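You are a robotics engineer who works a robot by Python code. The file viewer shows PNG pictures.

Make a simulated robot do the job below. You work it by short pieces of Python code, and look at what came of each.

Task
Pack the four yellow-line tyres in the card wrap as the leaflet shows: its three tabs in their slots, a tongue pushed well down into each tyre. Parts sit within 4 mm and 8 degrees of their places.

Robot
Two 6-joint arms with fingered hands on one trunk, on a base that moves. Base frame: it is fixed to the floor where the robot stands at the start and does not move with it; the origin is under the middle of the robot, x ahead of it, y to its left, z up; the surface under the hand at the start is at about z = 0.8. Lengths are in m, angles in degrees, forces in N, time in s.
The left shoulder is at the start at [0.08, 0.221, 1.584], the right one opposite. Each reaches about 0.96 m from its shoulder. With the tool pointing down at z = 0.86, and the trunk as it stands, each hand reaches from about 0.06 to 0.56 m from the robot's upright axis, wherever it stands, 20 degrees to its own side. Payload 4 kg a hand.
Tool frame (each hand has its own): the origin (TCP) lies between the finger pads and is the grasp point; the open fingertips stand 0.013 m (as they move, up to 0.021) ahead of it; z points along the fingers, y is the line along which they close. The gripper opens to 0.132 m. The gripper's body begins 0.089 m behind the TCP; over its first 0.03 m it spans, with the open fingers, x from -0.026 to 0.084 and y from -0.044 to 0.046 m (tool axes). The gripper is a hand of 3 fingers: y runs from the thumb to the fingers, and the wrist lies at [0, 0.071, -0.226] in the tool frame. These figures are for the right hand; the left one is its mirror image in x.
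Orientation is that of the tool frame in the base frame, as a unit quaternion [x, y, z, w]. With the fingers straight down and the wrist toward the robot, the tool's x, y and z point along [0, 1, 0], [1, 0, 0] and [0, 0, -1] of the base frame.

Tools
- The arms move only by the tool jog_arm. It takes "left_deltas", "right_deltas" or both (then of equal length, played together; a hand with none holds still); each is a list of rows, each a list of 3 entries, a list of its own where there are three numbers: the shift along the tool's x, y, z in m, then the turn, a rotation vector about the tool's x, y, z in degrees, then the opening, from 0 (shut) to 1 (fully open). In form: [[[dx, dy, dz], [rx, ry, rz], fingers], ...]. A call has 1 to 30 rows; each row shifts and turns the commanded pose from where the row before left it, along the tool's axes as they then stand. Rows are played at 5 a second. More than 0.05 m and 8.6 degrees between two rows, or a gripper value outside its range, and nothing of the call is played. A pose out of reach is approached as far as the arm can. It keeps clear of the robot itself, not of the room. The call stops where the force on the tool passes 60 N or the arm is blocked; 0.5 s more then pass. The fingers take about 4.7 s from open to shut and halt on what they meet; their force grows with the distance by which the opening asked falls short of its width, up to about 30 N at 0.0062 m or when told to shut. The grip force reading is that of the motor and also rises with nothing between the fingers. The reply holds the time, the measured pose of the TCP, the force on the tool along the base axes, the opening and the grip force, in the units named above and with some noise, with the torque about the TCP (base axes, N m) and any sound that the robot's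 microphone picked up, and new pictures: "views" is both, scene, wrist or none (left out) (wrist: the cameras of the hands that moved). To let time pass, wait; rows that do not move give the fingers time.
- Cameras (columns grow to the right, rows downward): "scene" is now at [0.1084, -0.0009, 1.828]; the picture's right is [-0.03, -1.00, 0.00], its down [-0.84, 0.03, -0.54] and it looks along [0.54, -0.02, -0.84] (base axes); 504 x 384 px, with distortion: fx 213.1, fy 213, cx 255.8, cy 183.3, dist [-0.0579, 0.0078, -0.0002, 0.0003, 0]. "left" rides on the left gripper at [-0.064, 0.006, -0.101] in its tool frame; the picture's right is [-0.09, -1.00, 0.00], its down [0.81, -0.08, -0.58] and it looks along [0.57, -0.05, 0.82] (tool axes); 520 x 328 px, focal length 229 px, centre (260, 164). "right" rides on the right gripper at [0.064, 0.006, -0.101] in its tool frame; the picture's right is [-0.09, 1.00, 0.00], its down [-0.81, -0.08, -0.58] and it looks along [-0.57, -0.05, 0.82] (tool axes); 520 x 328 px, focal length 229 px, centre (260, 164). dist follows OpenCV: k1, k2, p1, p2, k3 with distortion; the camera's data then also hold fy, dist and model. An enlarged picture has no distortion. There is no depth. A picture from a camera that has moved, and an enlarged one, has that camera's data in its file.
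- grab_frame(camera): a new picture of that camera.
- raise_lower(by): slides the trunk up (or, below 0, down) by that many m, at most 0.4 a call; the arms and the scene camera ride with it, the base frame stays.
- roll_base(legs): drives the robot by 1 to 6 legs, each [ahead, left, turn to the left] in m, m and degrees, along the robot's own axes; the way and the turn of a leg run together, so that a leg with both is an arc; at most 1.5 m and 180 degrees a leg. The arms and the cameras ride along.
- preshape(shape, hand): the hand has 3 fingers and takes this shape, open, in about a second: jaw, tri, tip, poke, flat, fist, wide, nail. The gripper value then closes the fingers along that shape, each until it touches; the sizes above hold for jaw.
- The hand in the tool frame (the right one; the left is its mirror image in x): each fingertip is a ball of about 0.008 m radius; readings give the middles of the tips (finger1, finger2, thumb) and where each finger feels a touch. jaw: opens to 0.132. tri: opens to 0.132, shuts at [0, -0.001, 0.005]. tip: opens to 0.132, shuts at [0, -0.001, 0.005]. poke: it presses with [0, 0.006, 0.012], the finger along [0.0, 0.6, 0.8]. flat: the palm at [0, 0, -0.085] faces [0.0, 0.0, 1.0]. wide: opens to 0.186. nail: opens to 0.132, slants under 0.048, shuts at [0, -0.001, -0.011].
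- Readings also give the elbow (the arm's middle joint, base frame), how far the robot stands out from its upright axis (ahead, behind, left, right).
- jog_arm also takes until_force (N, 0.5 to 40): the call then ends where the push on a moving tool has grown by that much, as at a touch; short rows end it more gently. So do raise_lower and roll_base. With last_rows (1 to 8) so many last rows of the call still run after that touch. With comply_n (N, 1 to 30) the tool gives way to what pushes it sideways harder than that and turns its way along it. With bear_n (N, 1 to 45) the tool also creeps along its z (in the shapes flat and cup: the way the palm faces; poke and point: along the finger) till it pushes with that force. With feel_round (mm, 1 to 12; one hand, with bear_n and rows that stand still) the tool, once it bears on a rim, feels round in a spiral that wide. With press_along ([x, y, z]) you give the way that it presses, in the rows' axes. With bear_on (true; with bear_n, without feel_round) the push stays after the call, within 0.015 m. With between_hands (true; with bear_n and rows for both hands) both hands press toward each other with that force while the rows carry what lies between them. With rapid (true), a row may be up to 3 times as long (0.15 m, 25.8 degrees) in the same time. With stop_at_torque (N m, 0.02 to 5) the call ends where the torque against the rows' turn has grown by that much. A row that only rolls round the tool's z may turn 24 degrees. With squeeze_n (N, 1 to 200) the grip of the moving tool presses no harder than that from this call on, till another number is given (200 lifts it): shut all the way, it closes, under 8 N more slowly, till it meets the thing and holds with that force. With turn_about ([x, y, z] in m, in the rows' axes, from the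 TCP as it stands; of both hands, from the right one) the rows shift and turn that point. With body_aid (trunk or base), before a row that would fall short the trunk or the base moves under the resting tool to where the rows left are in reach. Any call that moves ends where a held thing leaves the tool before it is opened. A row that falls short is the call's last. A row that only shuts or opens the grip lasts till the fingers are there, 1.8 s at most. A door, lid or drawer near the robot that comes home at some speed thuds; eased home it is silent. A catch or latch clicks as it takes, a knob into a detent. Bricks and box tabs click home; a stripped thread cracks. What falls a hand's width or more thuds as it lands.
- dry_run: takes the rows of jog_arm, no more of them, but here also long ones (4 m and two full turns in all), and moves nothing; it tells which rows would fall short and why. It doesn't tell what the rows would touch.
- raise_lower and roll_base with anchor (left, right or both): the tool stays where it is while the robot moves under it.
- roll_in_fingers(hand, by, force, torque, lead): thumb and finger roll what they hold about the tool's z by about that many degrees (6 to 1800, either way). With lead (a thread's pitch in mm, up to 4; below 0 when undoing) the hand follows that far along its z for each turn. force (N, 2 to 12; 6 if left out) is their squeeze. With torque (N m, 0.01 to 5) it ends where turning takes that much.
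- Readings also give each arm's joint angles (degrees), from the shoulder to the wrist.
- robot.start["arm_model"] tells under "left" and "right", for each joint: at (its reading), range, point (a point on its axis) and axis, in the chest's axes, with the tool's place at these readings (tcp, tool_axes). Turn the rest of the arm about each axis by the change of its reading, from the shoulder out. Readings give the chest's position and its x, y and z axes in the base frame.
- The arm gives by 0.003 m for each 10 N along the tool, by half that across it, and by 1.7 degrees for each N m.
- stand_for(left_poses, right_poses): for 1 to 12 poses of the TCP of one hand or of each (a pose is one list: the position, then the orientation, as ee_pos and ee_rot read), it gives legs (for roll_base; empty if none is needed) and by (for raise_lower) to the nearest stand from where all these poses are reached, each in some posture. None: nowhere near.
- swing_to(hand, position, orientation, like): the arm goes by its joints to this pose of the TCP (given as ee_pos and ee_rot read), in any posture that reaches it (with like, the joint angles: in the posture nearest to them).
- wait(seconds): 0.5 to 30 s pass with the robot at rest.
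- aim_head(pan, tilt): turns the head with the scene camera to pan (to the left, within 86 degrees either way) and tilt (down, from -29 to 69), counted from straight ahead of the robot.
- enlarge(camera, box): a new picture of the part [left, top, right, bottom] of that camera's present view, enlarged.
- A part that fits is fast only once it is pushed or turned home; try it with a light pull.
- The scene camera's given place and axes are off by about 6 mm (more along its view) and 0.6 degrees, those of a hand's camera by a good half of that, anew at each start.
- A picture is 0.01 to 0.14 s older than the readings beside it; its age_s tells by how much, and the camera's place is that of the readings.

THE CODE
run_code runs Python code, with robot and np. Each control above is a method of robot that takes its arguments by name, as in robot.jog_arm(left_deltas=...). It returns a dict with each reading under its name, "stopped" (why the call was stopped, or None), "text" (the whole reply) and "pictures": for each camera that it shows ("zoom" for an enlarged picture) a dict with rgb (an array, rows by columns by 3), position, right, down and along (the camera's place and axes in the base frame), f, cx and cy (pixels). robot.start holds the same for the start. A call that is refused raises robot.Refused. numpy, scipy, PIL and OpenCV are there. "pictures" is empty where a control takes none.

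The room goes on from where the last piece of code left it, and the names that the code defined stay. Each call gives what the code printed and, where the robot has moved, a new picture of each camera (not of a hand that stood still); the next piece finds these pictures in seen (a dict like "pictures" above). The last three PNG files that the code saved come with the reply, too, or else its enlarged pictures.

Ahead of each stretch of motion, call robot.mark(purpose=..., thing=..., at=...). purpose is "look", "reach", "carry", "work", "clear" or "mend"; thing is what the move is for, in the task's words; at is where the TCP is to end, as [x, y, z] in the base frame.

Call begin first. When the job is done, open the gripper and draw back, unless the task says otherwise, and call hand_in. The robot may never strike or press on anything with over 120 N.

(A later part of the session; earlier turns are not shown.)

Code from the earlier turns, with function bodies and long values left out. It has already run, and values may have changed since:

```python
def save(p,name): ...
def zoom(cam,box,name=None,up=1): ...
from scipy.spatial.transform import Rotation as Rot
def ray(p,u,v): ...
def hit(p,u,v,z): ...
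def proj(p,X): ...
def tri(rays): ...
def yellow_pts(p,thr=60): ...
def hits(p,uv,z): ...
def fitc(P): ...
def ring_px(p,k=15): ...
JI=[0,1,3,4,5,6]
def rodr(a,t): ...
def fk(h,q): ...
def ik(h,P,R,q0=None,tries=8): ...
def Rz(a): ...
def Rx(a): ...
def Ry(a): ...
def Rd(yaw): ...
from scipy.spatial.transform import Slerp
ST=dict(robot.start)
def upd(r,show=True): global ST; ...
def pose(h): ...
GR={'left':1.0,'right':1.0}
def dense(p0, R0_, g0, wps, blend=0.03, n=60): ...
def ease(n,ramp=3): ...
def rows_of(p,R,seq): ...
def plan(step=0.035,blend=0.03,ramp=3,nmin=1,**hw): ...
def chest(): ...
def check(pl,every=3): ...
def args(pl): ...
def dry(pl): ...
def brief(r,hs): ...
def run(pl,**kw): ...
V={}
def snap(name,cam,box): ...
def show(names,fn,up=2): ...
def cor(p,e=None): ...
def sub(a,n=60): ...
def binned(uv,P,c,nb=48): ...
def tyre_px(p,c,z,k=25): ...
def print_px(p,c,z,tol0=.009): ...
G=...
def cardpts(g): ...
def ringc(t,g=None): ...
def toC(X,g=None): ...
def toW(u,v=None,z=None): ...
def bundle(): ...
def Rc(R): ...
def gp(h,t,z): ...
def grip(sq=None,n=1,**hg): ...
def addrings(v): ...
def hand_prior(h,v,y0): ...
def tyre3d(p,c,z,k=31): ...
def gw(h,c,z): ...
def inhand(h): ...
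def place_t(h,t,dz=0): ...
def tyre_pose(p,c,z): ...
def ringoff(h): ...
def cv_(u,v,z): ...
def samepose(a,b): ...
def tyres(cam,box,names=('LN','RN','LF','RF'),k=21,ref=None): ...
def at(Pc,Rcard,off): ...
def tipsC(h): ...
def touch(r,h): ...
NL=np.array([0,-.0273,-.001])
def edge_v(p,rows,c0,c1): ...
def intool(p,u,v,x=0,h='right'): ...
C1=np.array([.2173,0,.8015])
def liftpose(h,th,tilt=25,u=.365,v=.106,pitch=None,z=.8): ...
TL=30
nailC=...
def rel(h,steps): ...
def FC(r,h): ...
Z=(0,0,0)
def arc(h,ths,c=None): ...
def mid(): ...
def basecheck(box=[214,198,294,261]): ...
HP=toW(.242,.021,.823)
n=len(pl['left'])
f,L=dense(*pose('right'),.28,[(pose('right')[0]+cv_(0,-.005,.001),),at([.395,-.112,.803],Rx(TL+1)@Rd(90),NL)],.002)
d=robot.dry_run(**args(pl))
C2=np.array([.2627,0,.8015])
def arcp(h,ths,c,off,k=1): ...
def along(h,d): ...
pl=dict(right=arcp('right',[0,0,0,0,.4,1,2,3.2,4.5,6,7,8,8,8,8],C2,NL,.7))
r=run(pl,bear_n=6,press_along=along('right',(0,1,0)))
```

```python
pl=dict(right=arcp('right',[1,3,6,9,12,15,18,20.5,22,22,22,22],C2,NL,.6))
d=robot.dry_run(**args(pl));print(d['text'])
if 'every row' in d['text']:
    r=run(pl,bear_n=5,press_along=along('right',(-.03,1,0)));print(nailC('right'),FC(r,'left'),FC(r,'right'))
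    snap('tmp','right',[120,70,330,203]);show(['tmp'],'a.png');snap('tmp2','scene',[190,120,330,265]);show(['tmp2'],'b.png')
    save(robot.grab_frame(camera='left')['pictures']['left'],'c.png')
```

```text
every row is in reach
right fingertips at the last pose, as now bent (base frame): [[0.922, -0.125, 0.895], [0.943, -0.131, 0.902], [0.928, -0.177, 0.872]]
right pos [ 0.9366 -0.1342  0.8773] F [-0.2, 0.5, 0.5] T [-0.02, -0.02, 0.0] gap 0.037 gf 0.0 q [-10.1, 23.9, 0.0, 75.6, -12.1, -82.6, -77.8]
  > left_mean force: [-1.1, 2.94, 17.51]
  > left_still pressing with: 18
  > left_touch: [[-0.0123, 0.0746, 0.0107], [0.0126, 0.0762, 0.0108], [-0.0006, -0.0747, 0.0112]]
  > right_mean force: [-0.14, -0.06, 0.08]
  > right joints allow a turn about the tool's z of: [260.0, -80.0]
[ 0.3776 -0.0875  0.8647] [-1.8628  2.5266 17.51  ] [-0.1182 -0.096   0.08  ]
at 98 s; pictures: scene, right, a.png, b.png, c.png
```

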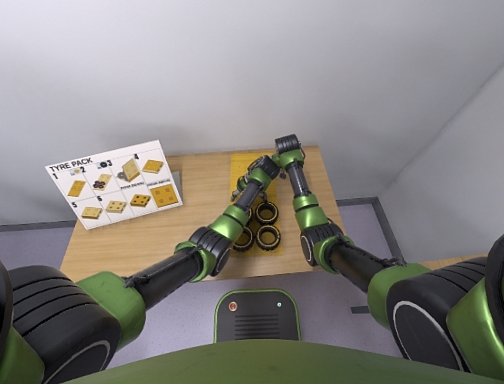

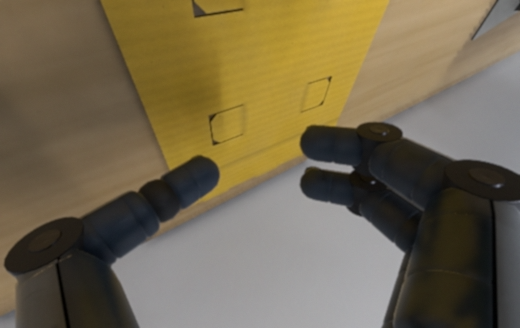

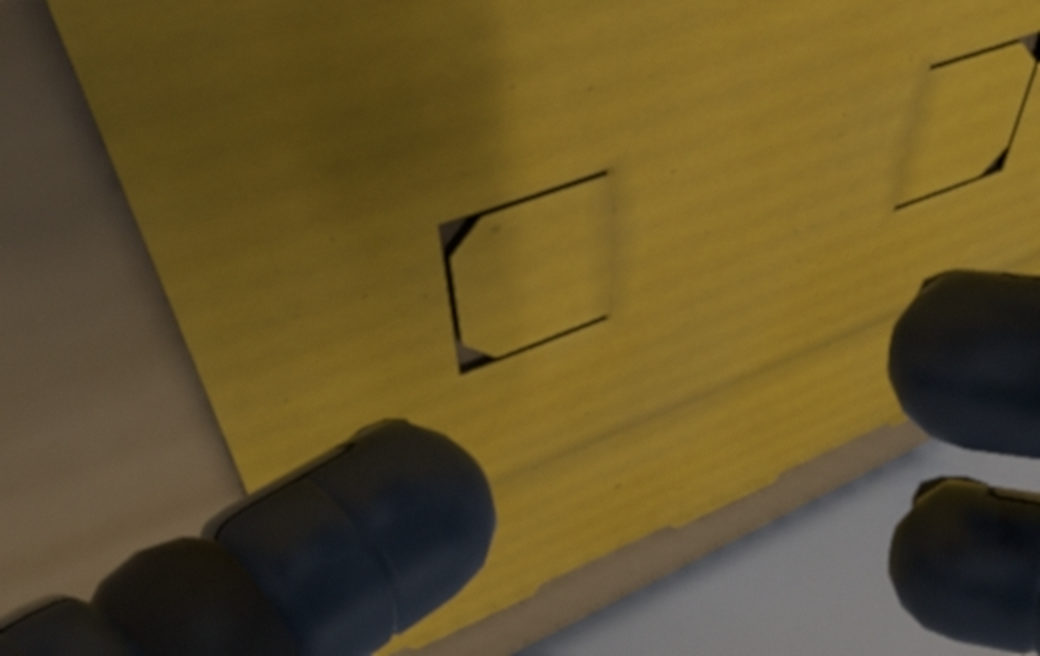

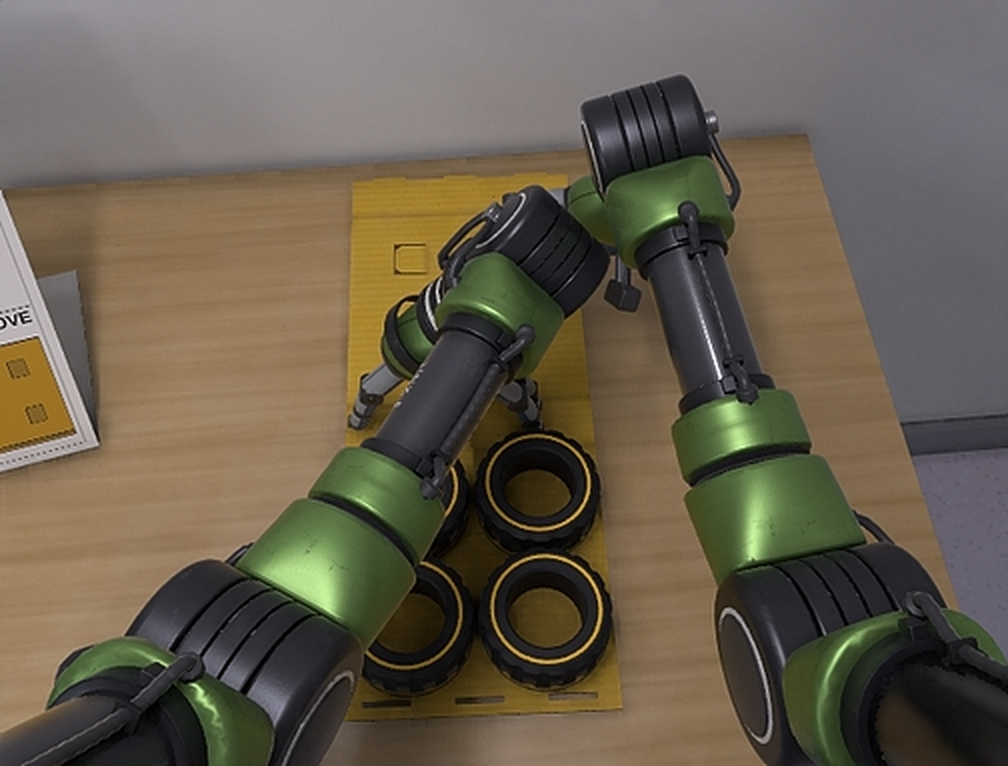

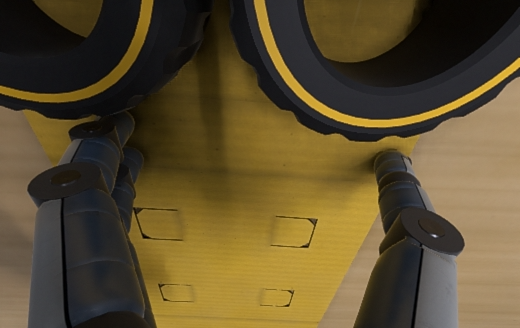

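```python
q=cor(V['tmp2'])
print({k:toC(hit(q,u/2,v/2,.803))[:2] for k,(u,v) in dict(FR=(622,709),BL=(353,181),BR=(567,174)).items()})
q=cor(V['tmp']);print({k:toC(hit(q,u/2,v/2,.803))[:2] for k,(u,v) in dict(RFn=(438,224),RFf=(460,375),e1=(47,0),e2=(246,495)).items()},cardpts(G)['RFn'],cardpts(G)['RFf'])
TB=np.array([0,-.0752,.0042])
c,C=chest()
def ikc(h,pr,q=None):
    c,C=chest()
    if q is None:q=np.array([ST[h+'_joint angles'][j] for j in JI])
    return ik(h,C.T@(pr[0]-c),C.T@pr[1],q,1)
q=None
for tl,yw,z in[(3,128,.806),(20,122,.815),(45,112,.825),(70,102,.83),(90,95,.83),(100,90,.835)]:
    pr=at([.39,-.113,z],Rx(tl)@Rd(yw),TB);q,e=ikc('right',pr,q);print(tl,np.round(q),round(e,4),toC(pr[0]+pr[1]@[0,.071,-.226]),toC(pr[0]+pr[1]@[0,.074,.005]))
```

```text
{'FR': array([ 0.0022, -0.1091]), 'BL': array([0.517 , 0.1098]), 'BR': array([ 0.5197, -0.1024])}
{'RFn': array([ 0.4021, -0.0638]), 'RFf': array([ 0.4369, -0.0631]), 'e1': array([ 0.3557, -0.1053]), 'e2': array([ 0.4471, -0.1041])} (np.float64(0.4021605542215291), np.float64(-0.06515352351558612)) (np.float64(0.4364989970931421), np.float64(-0.06515352351558612))
3 [-21.  32.  53. -37. -75. -99.] 0.0 [ 0.3    -0.01    1.0419] [0.2981 0.0045 0.8114]
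20 [ -15.   29.   63.  -20.  -77. -101.] 0.0 [ 0.3125 -0.0752  1.0737] [0.3109 0.0062 0.8575]
45 [  -4.   30.   64.    6.  -79. -102.] 0.0 [ 0.3352 -0.1799  1.0836] [ 0.3341 -0.0146  0.9223]
70 [   6.   37.   45.   32.  -78. -108.] 0.0 [ 0.3596 -0.2804  1.0431] [ 0.359  -0.0623  0.9669]
90 [  12.   49.   12.   51.  -73. -122.] 0.0194 [ 0.3773 -0.3432  0.9756] [ 0.377  -0.1122  0.9786]
100 [  14.   48.   12.   56.  -77. -119.] 0.0421 [ 0.39   -0.3651  0.939 ] [ 0.39   -0.1381  0.9821]
at 98 s; pictures: none, as the robot has not moved
```

```python
UN=.385
Rr0=Rx(3)@Rd(130)
robot.mark(purpose='mend',thing="the card wrap's lid, thumb pad at its right edge",at=at([UN,-.118,.812],Rr0,TB)[0].tolist())
r=upd(robot.preshape(shape='jaw',hand='right'));GR['right']=1.0
P0=pose('left')[0]
pl=plan(step=.014,blend=.02,left=[(P0+[0,0,.035],),at([UN,.118,.85],Rx(-20)@Rd(-90),NL),at([UN,.114,.804],Rx(-TL)@Rd(-90),NL)])
n=len(pl['left']);print(n)
pl['left']=[(p,R,1.0 if i<2 else .28) for i,(p,R,g) in enumerate(pl['left'])]
# lowest thumb height with the fingers' real speed
for i,(p,R,g) in enumerate(pl['left']):
    gap=max(.037,.132-.028*.2*max(0,i-3));print(round((p+R@[0,-gap/2-.009,.004 if gap>.05 else -.012])[2]-.009-.8,3),end=' ')
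f,L=dense(*pose('right'),1.,[at([UN,-.14,.835],Rx(22)@Rd(120),TB),at([UN,-.118,.812],Rr0,TB)],.03)
pl['right']=[f(t) for t in ease(n)[0]]
d=robot.dry_run(**args(pl));print(d['text'])
```

```text
20
0.005 0.014 0.025 0.032 0.034 0.033 0.032 0.031 0.03 0.03 0.03 0.03 0.03 0.03 0.027 0.021 0.01 -0.001 0.006 0.003 every row is in reach
left fingertips at the last pose, as now bent (base frame): [[0.958, -0.05, 0.841], [0.981, -0.057, 0.841], [1.006, 0.071, 0.768]]
right fingertips at the last pose, as now bent (base frame): [[0.864, -0.063, 0.814], [0.886, -0.053, 0.815], [0.933, -0.189, 0.811]]
at 99 s; pictures: scene, right
```

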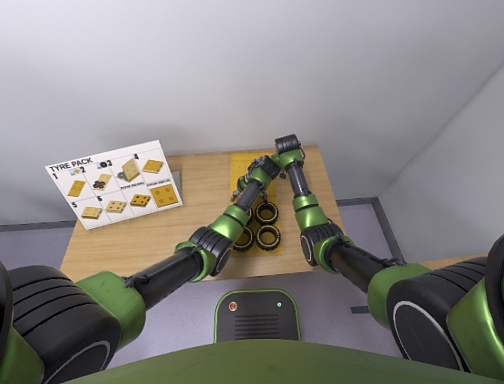

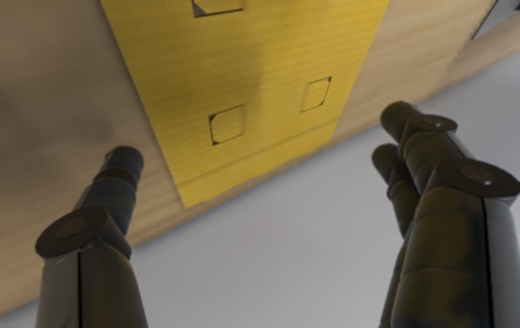

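```python
pl=plan(step=.0105,blend=.02,left=[(P0+[0,0,.035],),at([UN,.118,.85],Rx(-20)@Rd(-90),NL),at([UN,.114,.804],Rx(-TL)@Rd(-90),NL)])
n=len(pl['left']);print(n)
pl['left']=[(p,R,1.0 if i<2 else .28) for i,(p,R,g) in enumerate(pl['left'])]
pl['right']=[f(t) for t in ease(n)[0]]
r=run(pl);print(nailC('left'),tipsC('right'))
snap('tmp','right',[40,90,250,223]);show(['tmp'],'a.png')
snap('tmp2','left',[20,45,120,135]);show(['tmp2'],'b.png')
```

```text
26
left pos [0.9893 0.0094 0.8116] F [-3.0, 1.4, 7.9] T [0.21, -0.08, 0.08] gap 0.0356 gf 0.1 q [-8.2, 47.7, 0.0, 25.4, -10.6, -74.8, -80.0]
right pos [ 0.9041 -0.1232  0.8182] F [-0.1, 0.8, -0.3] T [-0.01, 0.0, -0.01] gap 0.1317 gf 0.1 q [-20.8, 28.4, 0.0, 60.7, -36.2, -76.7, -103.2]
  > left_touch: [-, -, [0.0022, -0.0263, -0.0026]]
  > left joints allow a turn about the tool's z of: [80.0, 0.0]
  > right joints allow a turn about the tool's z of: [60.0, -60.0]
[0.3847 0.1131 0.7989] [[ 0.2826 -0.0127  0.8155]
 [ 0.3006  0.003   0.8153]
 [ 0.3874 -0.1195  0.8113]]
at 106 s; pictures: scene, right, left, a.png, b.png
```

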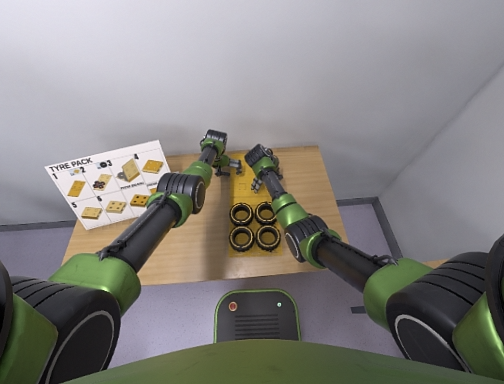

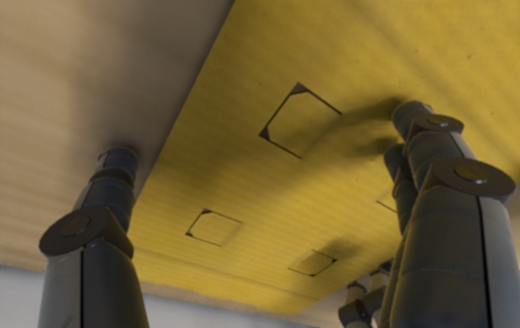

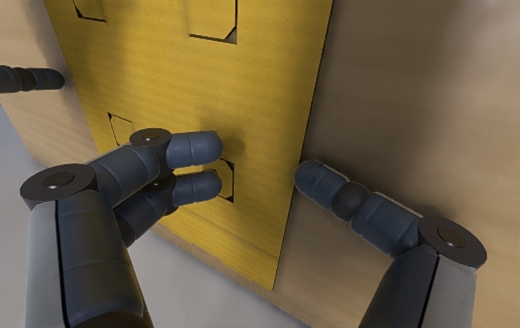

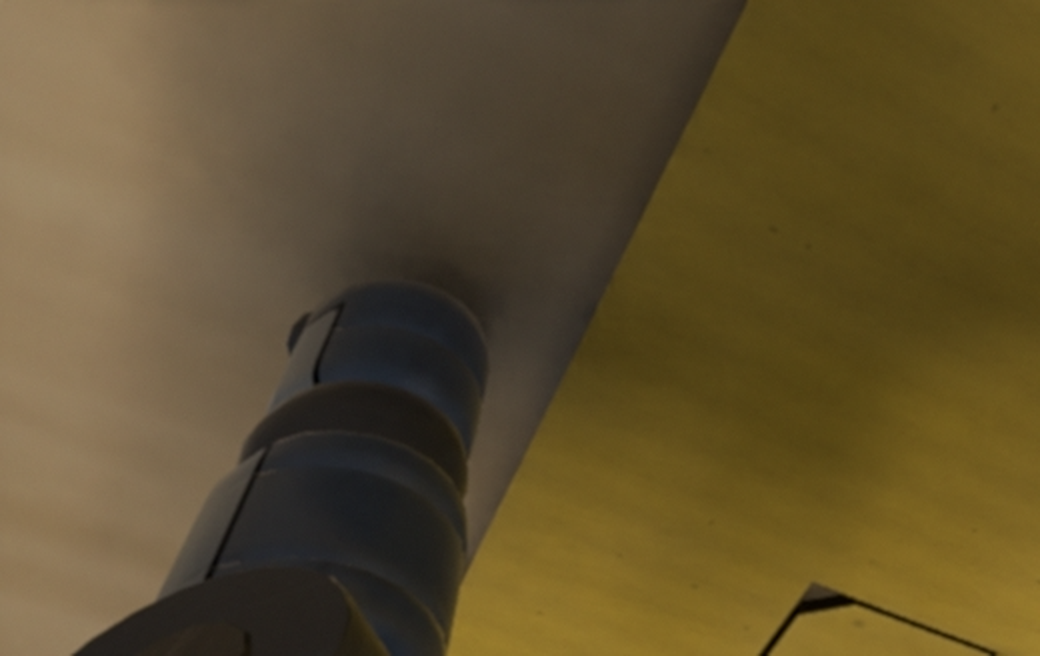

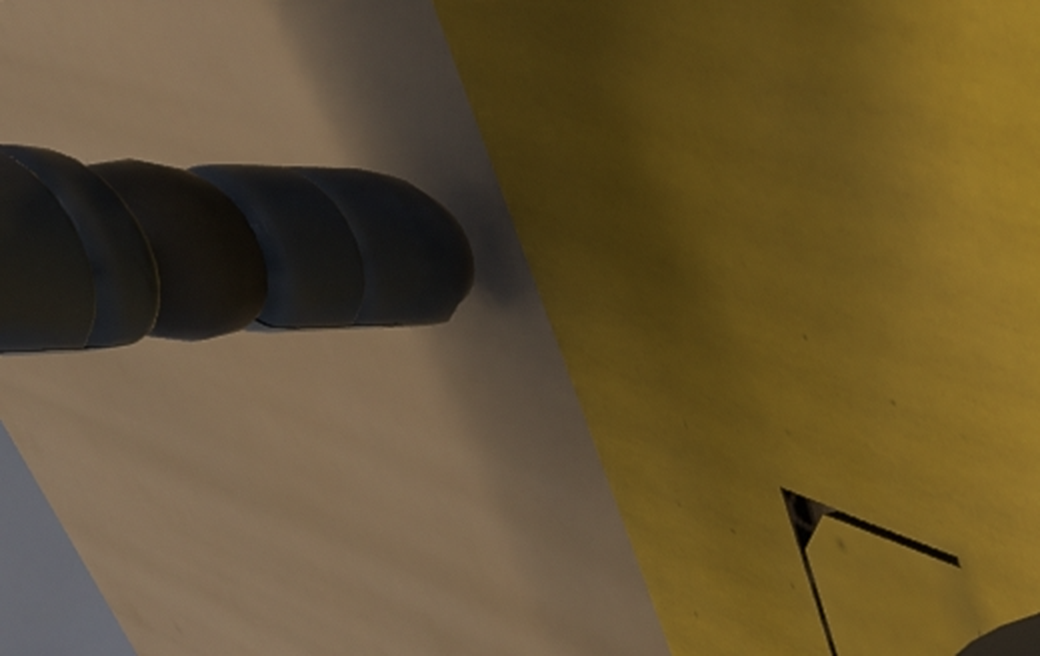

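```python
q=cor(V['tmp']);print([toC(hit(q,u/2,v/2,.803))[:2] for u,v in[(746,2),(470,565)]])
robot.mark(purpose='work',thing="roll the thumb under the card wrap's lid",at=at([UN,-.1,.83],Rx(85)@Rd(110),TB)[0].tolist())
pl=dict(left=rel('left',[(0,-.001,.001),(0,-.002,.0005),(0,-.002,0),(0,-.001,0),Z,Z]))
r=run(pl,bear_n=2,press_along=[0,-.5,.866]);print(nailC('left'),FC(r,'left'))
def thumbC(h='right'):
    P,R=pose(h);return toC(P+R@TB)
pl=dict(right=rel('right',[(-.002,.005,-.001),(0,.003,-.002),(0,0,-.002),Z,Z,Z,Z]))
r=run(pl,bear_n=6);print(thumbC(),tipsC('right'),FC(r,'right'))
pl=dict(left=rel('left',[(0,-.001,0)]*3+[Z]*3),right=rel('right',[(0,.0007,0)]*3+[Z]*3))
r=run(pl);print(nailC('left'),thumbC(),FC(r,'left'),FC(r,'right'))
snap('tmp2','left',[20,45,120,135]);show(['tmp2'],'b.png')
```

```text
[array([ 0.3337, -0.1048]), array([ 0.4244, -0.1034])]
left pos [0.9871 0.0056 0.8144] F [-0.5, 1.2, 0.3] T [0.01, -0.01, 0.01] gap 0.0366 gf 0.1 q [-8.7, 46.1, 0.0, 29.3, -10.2, -77.2, -80.2]
  > left_mean force: [-0.3, 1.05, 2.4]
  > left_touch: [-, -, [0.0015, -0.0271, -0.0015]]
  > right_mean force: [0.03, -0.21, -0.22]
  > left joints allow a turn about the tool's z of: [80.0, 0.0]
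[0.3837 0.1088 0.8017] [-0.576   0.9278  2.4   ]
right pos [ 0.9056 -0.1146  0.8127] F [-0.4, -2.4, 6.6] T [-0.23, -0.09, 0.02] gap 0.1317 gf 0.1 q [-21.7, 28.9, 0.0, 58.9, -37.1, -76.1, -101.5]
  > left_mean force: [0.22, 1.08, 0.07]
  > left_touch: [-, -, [0.0052, -0.0271, -0.0013]]
  > right_mean force: [-1.62, -2.61, 6.88]
  > right_touch: [[0.0118, 0.0746, 0.0123], [-0.0101, 0.0731, 0.0133], [0.0002, -0.0756, 0.011]]
  > right joints allow a turn about the tool's z of: [50.0, -60.0]
[ 0.3865 -0.1107  0.8062] [[ 0.2818 -0.0039  0.8094]
 [ 0.2999  0.0118  0.8092]
 [ 0.388  -0.1106  0.8062]] [-0.8437 -2.9538  6.88  ]
left pos [0.9877 0.0033 0.8148] F [1.4, 3.7, 0.1] T [0.1, -0.01, 0.02] gap 0.0377 gf 0.0 q [-8.9, 46.3, 0.0, 28.9, -10.4, -77.0, -79.9]
right pos [ 0.9061 -0.1136  0.8126] F [-0.1, -4.1, 5.1] T [-0.25, -0.05, -0.07] gap 0.1311 gf 0.1 q [-21.8, 28.9, 0.0, 58.9, -37.1, -76.3, -101.3]
  > left_mean force: [1.31, 3.6, 0.46]
  > left_touch: [-, -, [0.0051, -0.0279, -0.0019]]
  > right_mean force: [-0.36, -4.03, 5.31]
  > right_touch: [[0.0117, 0.0743, 0.0115], -, [-0.0014, -0.0726, 0.0106]]
  > left joints allow a turn about the tool's z of: [80.0, 0.0]
  > right joints allow a turn about the tool's z of: [50.0, -60.0]
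[0.385  0.1068 0.8021] [ 0.3866 -0.1097  0.8062] [0.2745 3.8211 0.46  ] [ 0.7569 -3.9746  5.31  ]
at 111 s; pictures: scene, right, left, b.png
```

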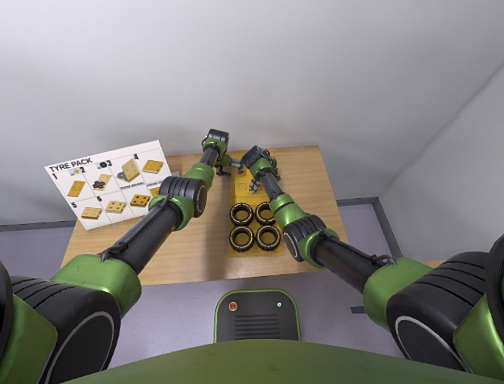

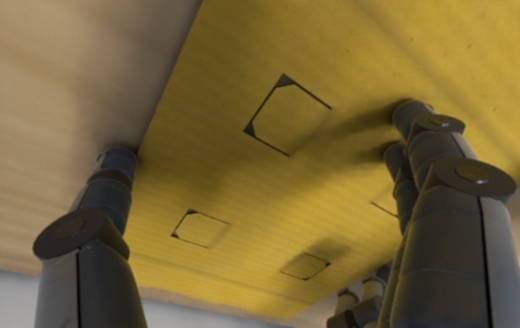

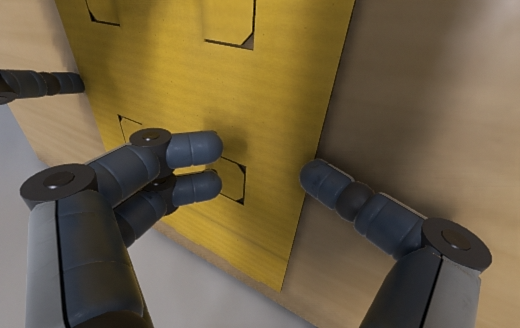

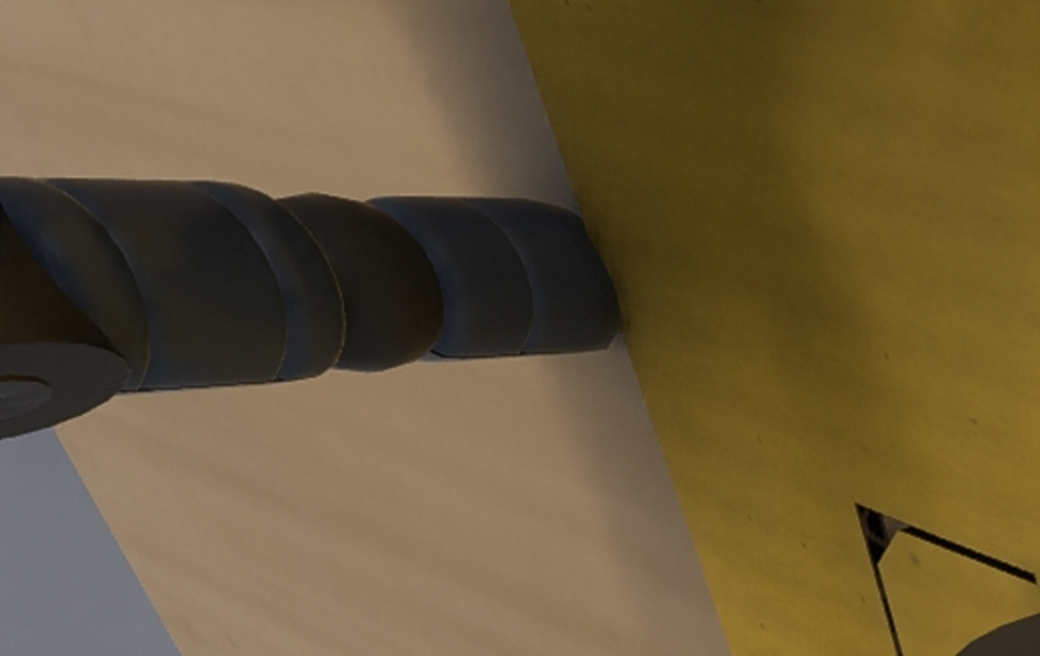

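```python
def rollseq(h,off,ts,dtilt,dyaw,d,g=None):
    P,R=pose(h);c=P+R@off;out=[];A=Rz(G['hd'])
    for t in ts:
        R1=A@Rx(dtilt*t)@A.T@R@Rz(-dyaw*t);dd=d(t) if callable(d) else np.array(d)*t
        out.append((c+cv_(*dd)-R1@off,R1,GR[h] if g is None else g))
    return out
ts=np.r_[0.02,ease(8)[0],1,1]
pl=dict(right=rollseq('right',TB,ts,35,-5,lambda t:(0,.0005,.007*t)),left=rollseq('left',NL,ts,0,0,lambda t:(0,-.001,.008*t)))
r=run(pl);print(nailC('left'),thumbC(),FC(r,'left'),FC(r,'right'),r['right_fingertips'][2])
snap('tmp2','left',[0,30,120,135]);show(['tmp2'],'b.png')
snap('tmp','right',[40,90,250,223]);show(['tmp'],'a.png')
```

```text
right pos [ 0.9064 -0.1269  0.8514] F [-1.6, -6.5, 1.6] T [-0.35, 0.03, -0.3] gap 0.1312 gf 0.0 q [-6.6, 23.0, 0.0, 72.6, -0.6, -73.7, -109.7]
left pos [0.9854 0.0023 0.8215] F [1.9, 5.7, -1.2] T [0.05, -0.01, 0.04] gap 0.0362 gf 0.2 q [-9.0, 44.8, 0.0, 33.3, -10.3, -79.9, -80.2]
  > left_mean force: [1.76, 6.25, -1.11]
  > left_touch: [-, -, [0.0046, -0.0271, -0.0021]]
  > right_mean force: [-1.22, -6.59, 0.78]
  > right_touch: [-, -, [-0.0033, -0.0724, 0.0079]]
  > left joints allow a turn about the tool's z of: [80.0, -10.0]
  > right joints allow a turn about the tool's z of: [90.0, -50.0]
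[0.383  0.1052 0.8089] [ 0.3848 -0.112   0.8108] [-0.0181  6.4931 -1.11  ] [ 0.6305 -6.6723  0.78  ] [0.0001, -0.0757, 0.0046]
at 113 s; pictures: scene, right, left, b.png, a.png
```

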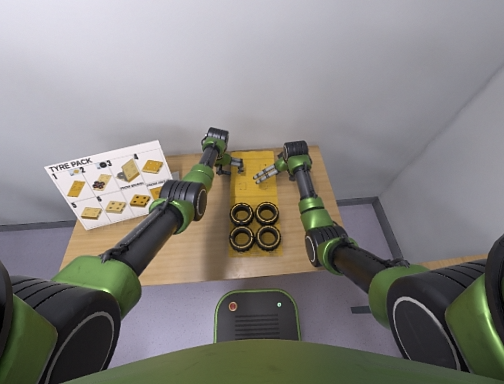

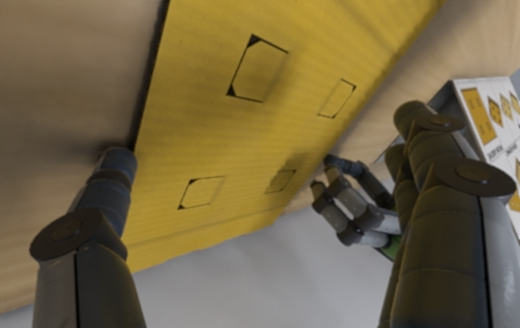

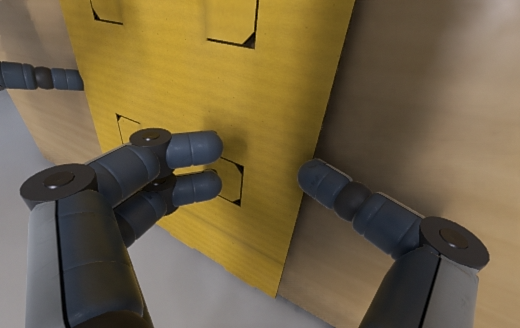

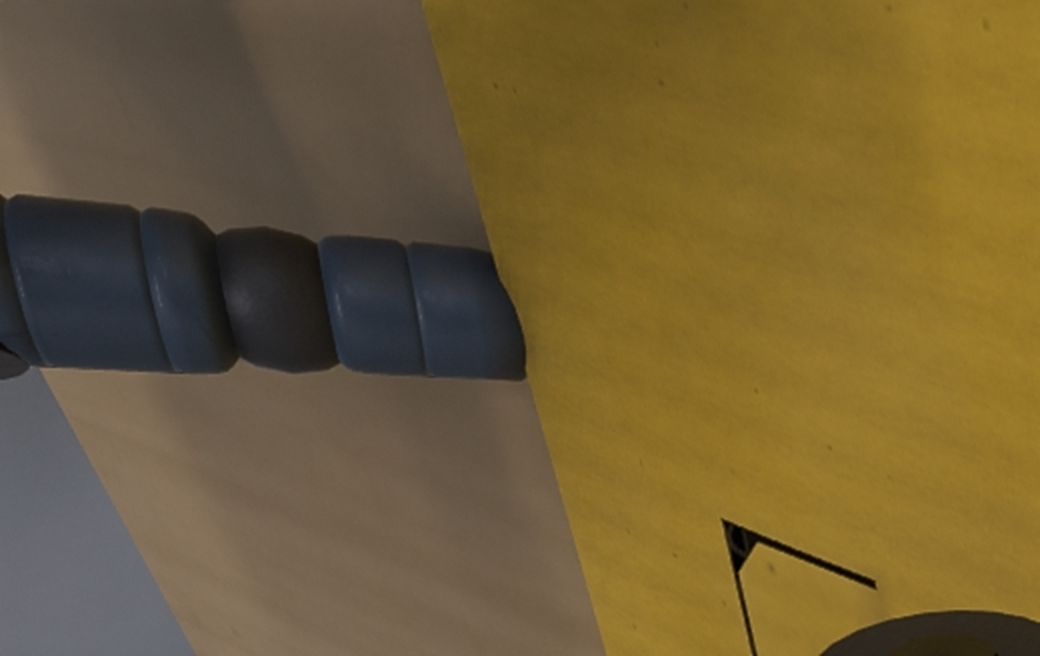

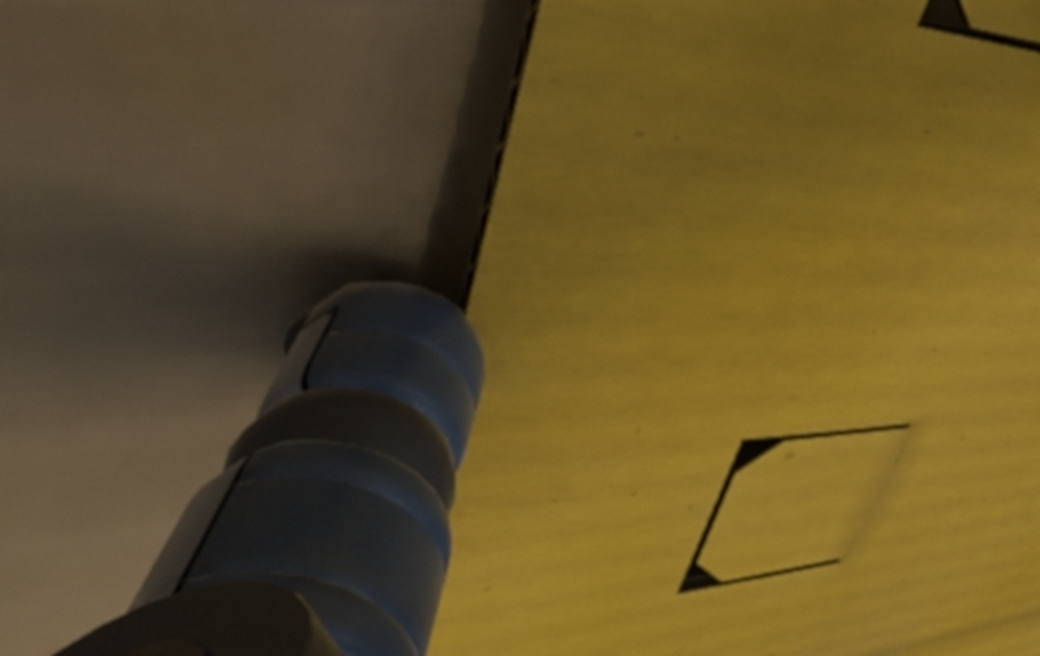

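```python
HB=.0454
def lidframe(a1,a2):
    c2=C1+Ry(-a1)@np.array([HB,0,0]);return c2,Ry(-(a1+a2))
def pinchpose(a1,a2,s=.125,v=-.088,psi=0,gam=0):
    c2,Rl=lidframe(a1,a2);return at(c2+Rl@np.array([s,v,0]),Rl@Rz(-psi)@Rx(90+gam)@Rd(90),np.array([0,0,.0045]))
for psi in(0,15,30):
    q=np.array([10,40,40,45,-75,-125.]);print('psi',psi)
    for a1,a2 in[(15,10),(35,15),(60,15),(90,15),(90,35),(90,55),(90,70)]:
        pr=pinchpose(a1,a2,psi=psi);q,e=ikc('right',pr,q);print(a1,a2,np.round(q),round(e,4),toC(pr[0]+pr[1]@[0,.071,-.226]),toC(pr[0]+pr[1]@[.084,0,-.1])[2].round(3))
print('left hold')
for nm,Rm in[('t55',Rx(-55)@Rd(-90)),('t55y',Rz(20)@Rx(-55)@Rd(-90)),('t40',Rx(-40)@Rd(-90)),('t65',Rx(-65)@Rd(-90))]:
    pr=at([.115,.097,.811],Rm,np.array([0,-.009,-.011]));print(nm,ikc('left',pr,np.array([0,0,100,10,-90,-90.])))
```

```text
psi 0
15 10 [  10.   45.   12.   62.  -61. -144.] 0.0156 [ 0.3444 -0.3185  0.9304] 0.831
35 15 [  12.   24.   55.   68.  -65. -149.] 0.0 [ 0.2804 -0.3185  0.9689] 0.859
60 15 [  13.    9.   77.   81.  -63. -168.] 0.0 [ 0.2038 -0.3185  0.9799] 0.88
90 15 [  15.   -6.  102.   80.  -64. -172.] 0.072 [ 0.1164 -0.3185  0.9493] 0.887
90 35 [  14.  -12.  112.   74.  -63. -172.] 0.1409 [ 0.0874 -0.3185  0.9086] 0.88
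90 55 [ 19.  -4.  72. -58.  95. -71.] 0.0 [ 0.0742 -0.3185  0.8604] 0.87
90 70 [ 19.  -0.  60. -57. 109. -89.] 0.0 [ 0.0756 -0.3185  0.8229] 0.861
psi 15
15 10 [  11.   39.   15.   75.  -56. -144.] 0.0 [ 0.2904 -0.3106  0.9052] 0.82
35 15 [  12.   19.   54.   83.  -58. -151.] 0.0 [ 0.2421 -0.3106  0.9232] 0.84
60 15 [  13.    8.   70.   97.  -61. -172.] 0.0063 [ 0.1883 -0.3106  0.9223] 0.857
90 15 [  17.   -4.   93.   93.  -66. -172.] 0.0875 [ 0.1318 -0.3106  0.8916] 0.863
90 35 [  18.   -8.  101.   90.  -71. -172.] 0.1551 [ 0.1217 -0.3106  0.8597] 0.861
90 55 [  18.   -9.  106.   86.  -75. -172.] 0.2287 [ 0.1231 -0.3106  0.8262] 0.857
90 70 [  15.  -10.  111.   80.  -75. -172.] 0.2861 [ 0.1316 -0.3106  0.8025] 0.853
psi 30
15 10 [   9.   23.   39.   80.  -49. -129.] 0.0 [ 0.24   -0.2876  0.8817] 0.813
35 15 [   9.   15.   51.  100.  -51. -157.] 0.0 [ 0.2064 -0.2876  0.8806] 0.828
60 15 [  11.    7.   65.  110.  -58. -172.] 0.0227 [ 0.1739 -0.2876  0.8686] 0.841
90 15 [  16.   -3.   83.  105.  -69. -172.] 0.101 [ 0.1462 -0.2876  0.8379] 0.847
90 35 [  19.   -5.   89.  104.  -78. -172.] 0.165 [ 0.1535 -0.2876  0.8142] 0.847
90 55 [  21.   -5.   91.  103.  -87. -172.] 0.2348 [ 0.1686 -0.2876  0.7943] 0.847
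90 70 [  22.   -4.   91.  103.  -93. -172.] 0.2899 [ 0.1839 -0.2876  0.7835] 0.847
left hold
t55 (array([  0.4468,  -5.5526,  97.4135,  15.0618, -92.0902, -90.7167]), np.float64(3.781721881317587e-12))
t55y (array([ -0.8677, -12.3104, 103.7622,  14.1551, -86.2812, -70.2036]), np.float64(1.7206995645556957e-08))
t40 (array([ -8.3514,  -5.2665, 101.6758,   0.0524, -96.3735, -82.432 ]), np.float64(5.681925527932222e-13))
t65 (array([  5.5291,  -4.7931,  92.3728,  24.8947, -90.4499, -96.7582]), np.float64(9.235953934552718e-10))
at 113 s; pictures: none, as the robot has not moved
```

```python
def to_seq(h,off,R1,ts,d,g=None):
    P,R=pose(h);c=P+R@(off(0) if callable(off) else off);sl=Slerp([0,1],Rot.from_matrix([R,R1]));out=[]
    for t in ts:
        Rt=sl(min(1,t)).as_matrix();out.append((c+cv_(*d(t))-Rt@(off(t) if callable(off) else off),Rt,GR[h] if g is None else g(t)))
    return out
R1=Rc(Rz(-15)@Rx(93)@Rd(107))
ts=np.r_[ease(13)[0],1,1]
pl=dict(right=to_seq('right',TB,R1,ts,lambda t:(-.002*t*t,.0015*t*t,.018*t)),left=rollseq('left',NL,ts,0,0,lambda t:(-.002*t*t,0,.024*t)))
check(pl,20);d=robot.dry_run(**args(pl));print(d['text'])
if 'every row' in d['text']:
    r=run(pl);print(nailC('left'),thumbC(),FC(r,'left'),FC(r,'right'),r['right_fingertips'][2])
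    t=touch(r,'right');print(Rz(G['hd']).T@pose('right')[1]@(np.array(t[2])-r['right_fingertips'][2]) if t else None)
    snap('tmp2','left',[0,30,120,135]);show(['tmp2'],'b.png')
    snap('tmp','right',[40,90,250,223]);show(['tmp'],'a.png')
```

```text
right 0 [ 0.9069 -0.1279  0.8536] [  -6.   24.   71.    1.  -73. -110.] 0.0
right 14 [ 0.9099 -0.1774  0.9004] [  13.   25.   50.   58.  -68. -114.] 0.0
left 0 [0.9854 0.0023 0.8222] [ -9.  46.  30. -10. -78. -80.] 0.0
left 14 [0.9835 0.0028 0.8455] [ -9.  43.  40. -10. -85. -81.] 0.0
every row is in reach
left fingertips at the last pose, as now bent (base frame): [[0.967, -0.012, 0.869], [0.99, -0.018, 0.87], [0.992, 0.031, 0.844]]
right fingertips at the last pose, as now bent (base frame): [[0.883, -0.157, 0.967], [0.902, -0.169, 0.975], [0.934, -0.178, 0.828]]
right pos [ 0.9122 -0.1749  0.9   ] F [0.0, -0.4, -1.8] T [-0.05, 0.0, -0.02] gap 0.1321 gf 0.1 q [12.5, 25.1, 0.0, 49.9, 58.6, -68.7, -114.8]
left pos [0.9828 0.0002 0.8481] F [0.0, 0.9, -0.3] T [-0.01, 0.02, 0.02] gap 0.0354 gf 0.2 q [-9.1, 42.0, 0.0, 42.5, -10.0, -86.3, -81.4]
  > left_mean force: [0.26, 0.24, 0.14]
  > right_mean force: [-0.1, -0.03, -0.9]
  > right_touch: [-, -, [0.0003, -0.0658, -0.0012]]
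  > left joints allow a turn about the tool's z of: [80.0, -20.0]
  > right joints allow a turn about the tool's z of: [30.0, -40.0]
[0.3811 0.1024 0.8353] [ 0.3844 -0.1063  0.8285] [0.1844 0.302  0.14  ] [-0.088  -0.0562 -0.9   ] [-0.0004, -0.0757, 0.0039]
[-0.0049 -0.0046  0.0089]
at 118 s; pictures: scene, right, left, b.png, a.png
```

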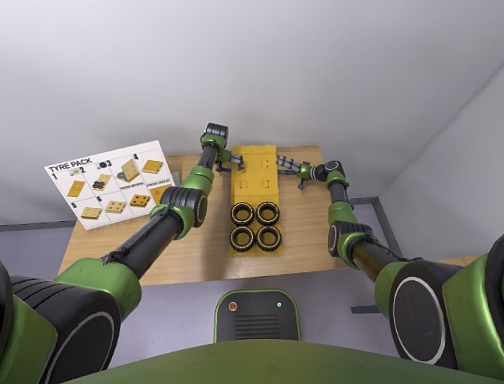

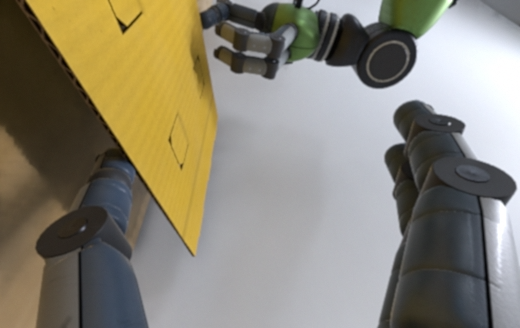

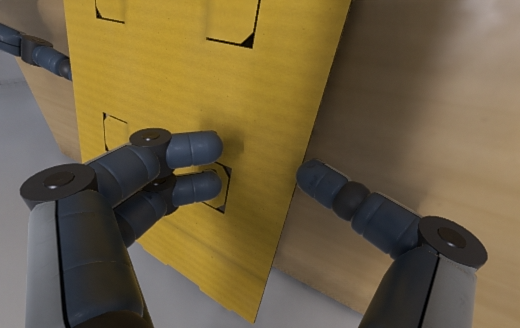

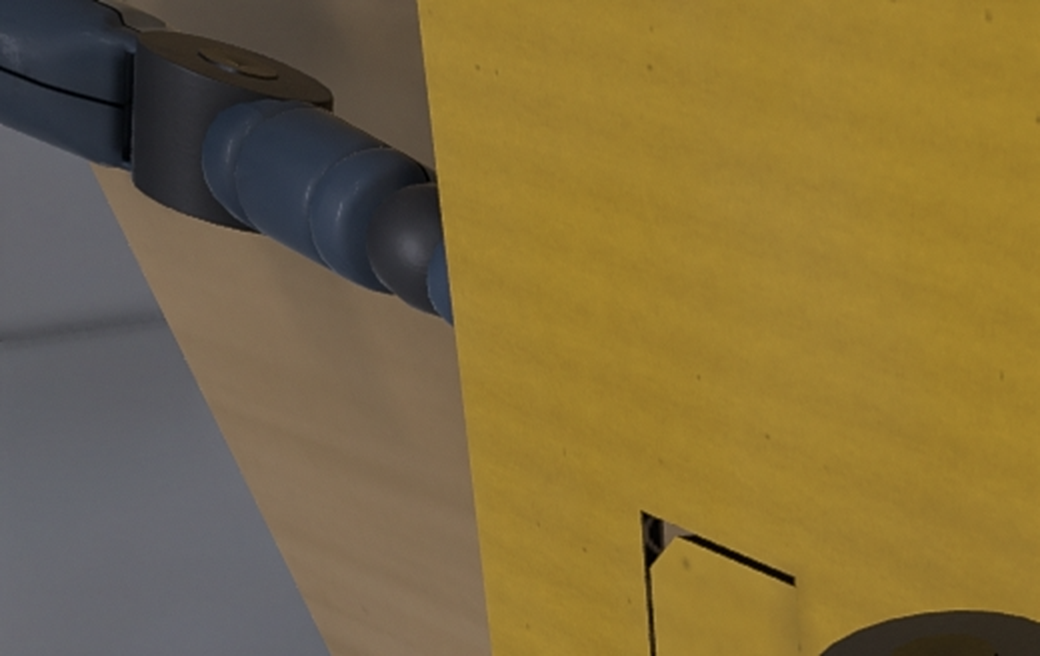

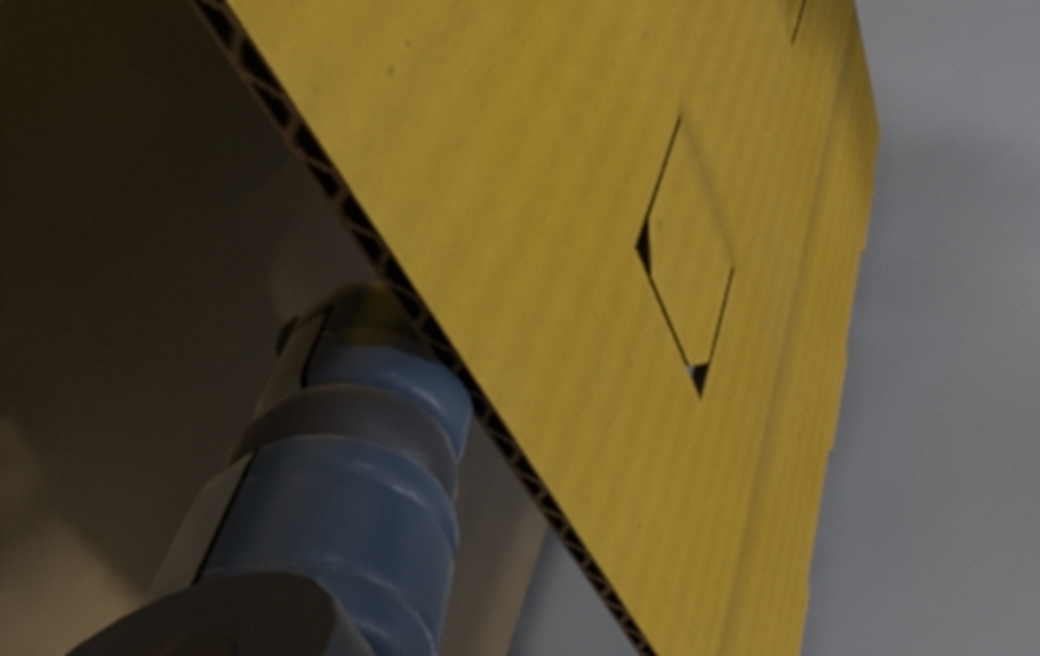

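```python
basecheck([206,185,302,261]);show(['tmp3'],'c.png')
snap('tmp','right',[0,0,300,270]);show(['tmp'],'a.png')
snap('tmp2','left',[0,0,400,328]);show(['tmp2'],'b.png')
```

```text
LN 48 [ 0.0022 -0.0048] 0.04044
RN 48 [ 0.0013 -0.0048] 0.04043
LF 48 [ 0.0033 -0.0051] 0.04063
RF 24 [ 0.0032 -0.0028] 0.04322
at 118 s; pictures: c.png, a.png, b.png
```

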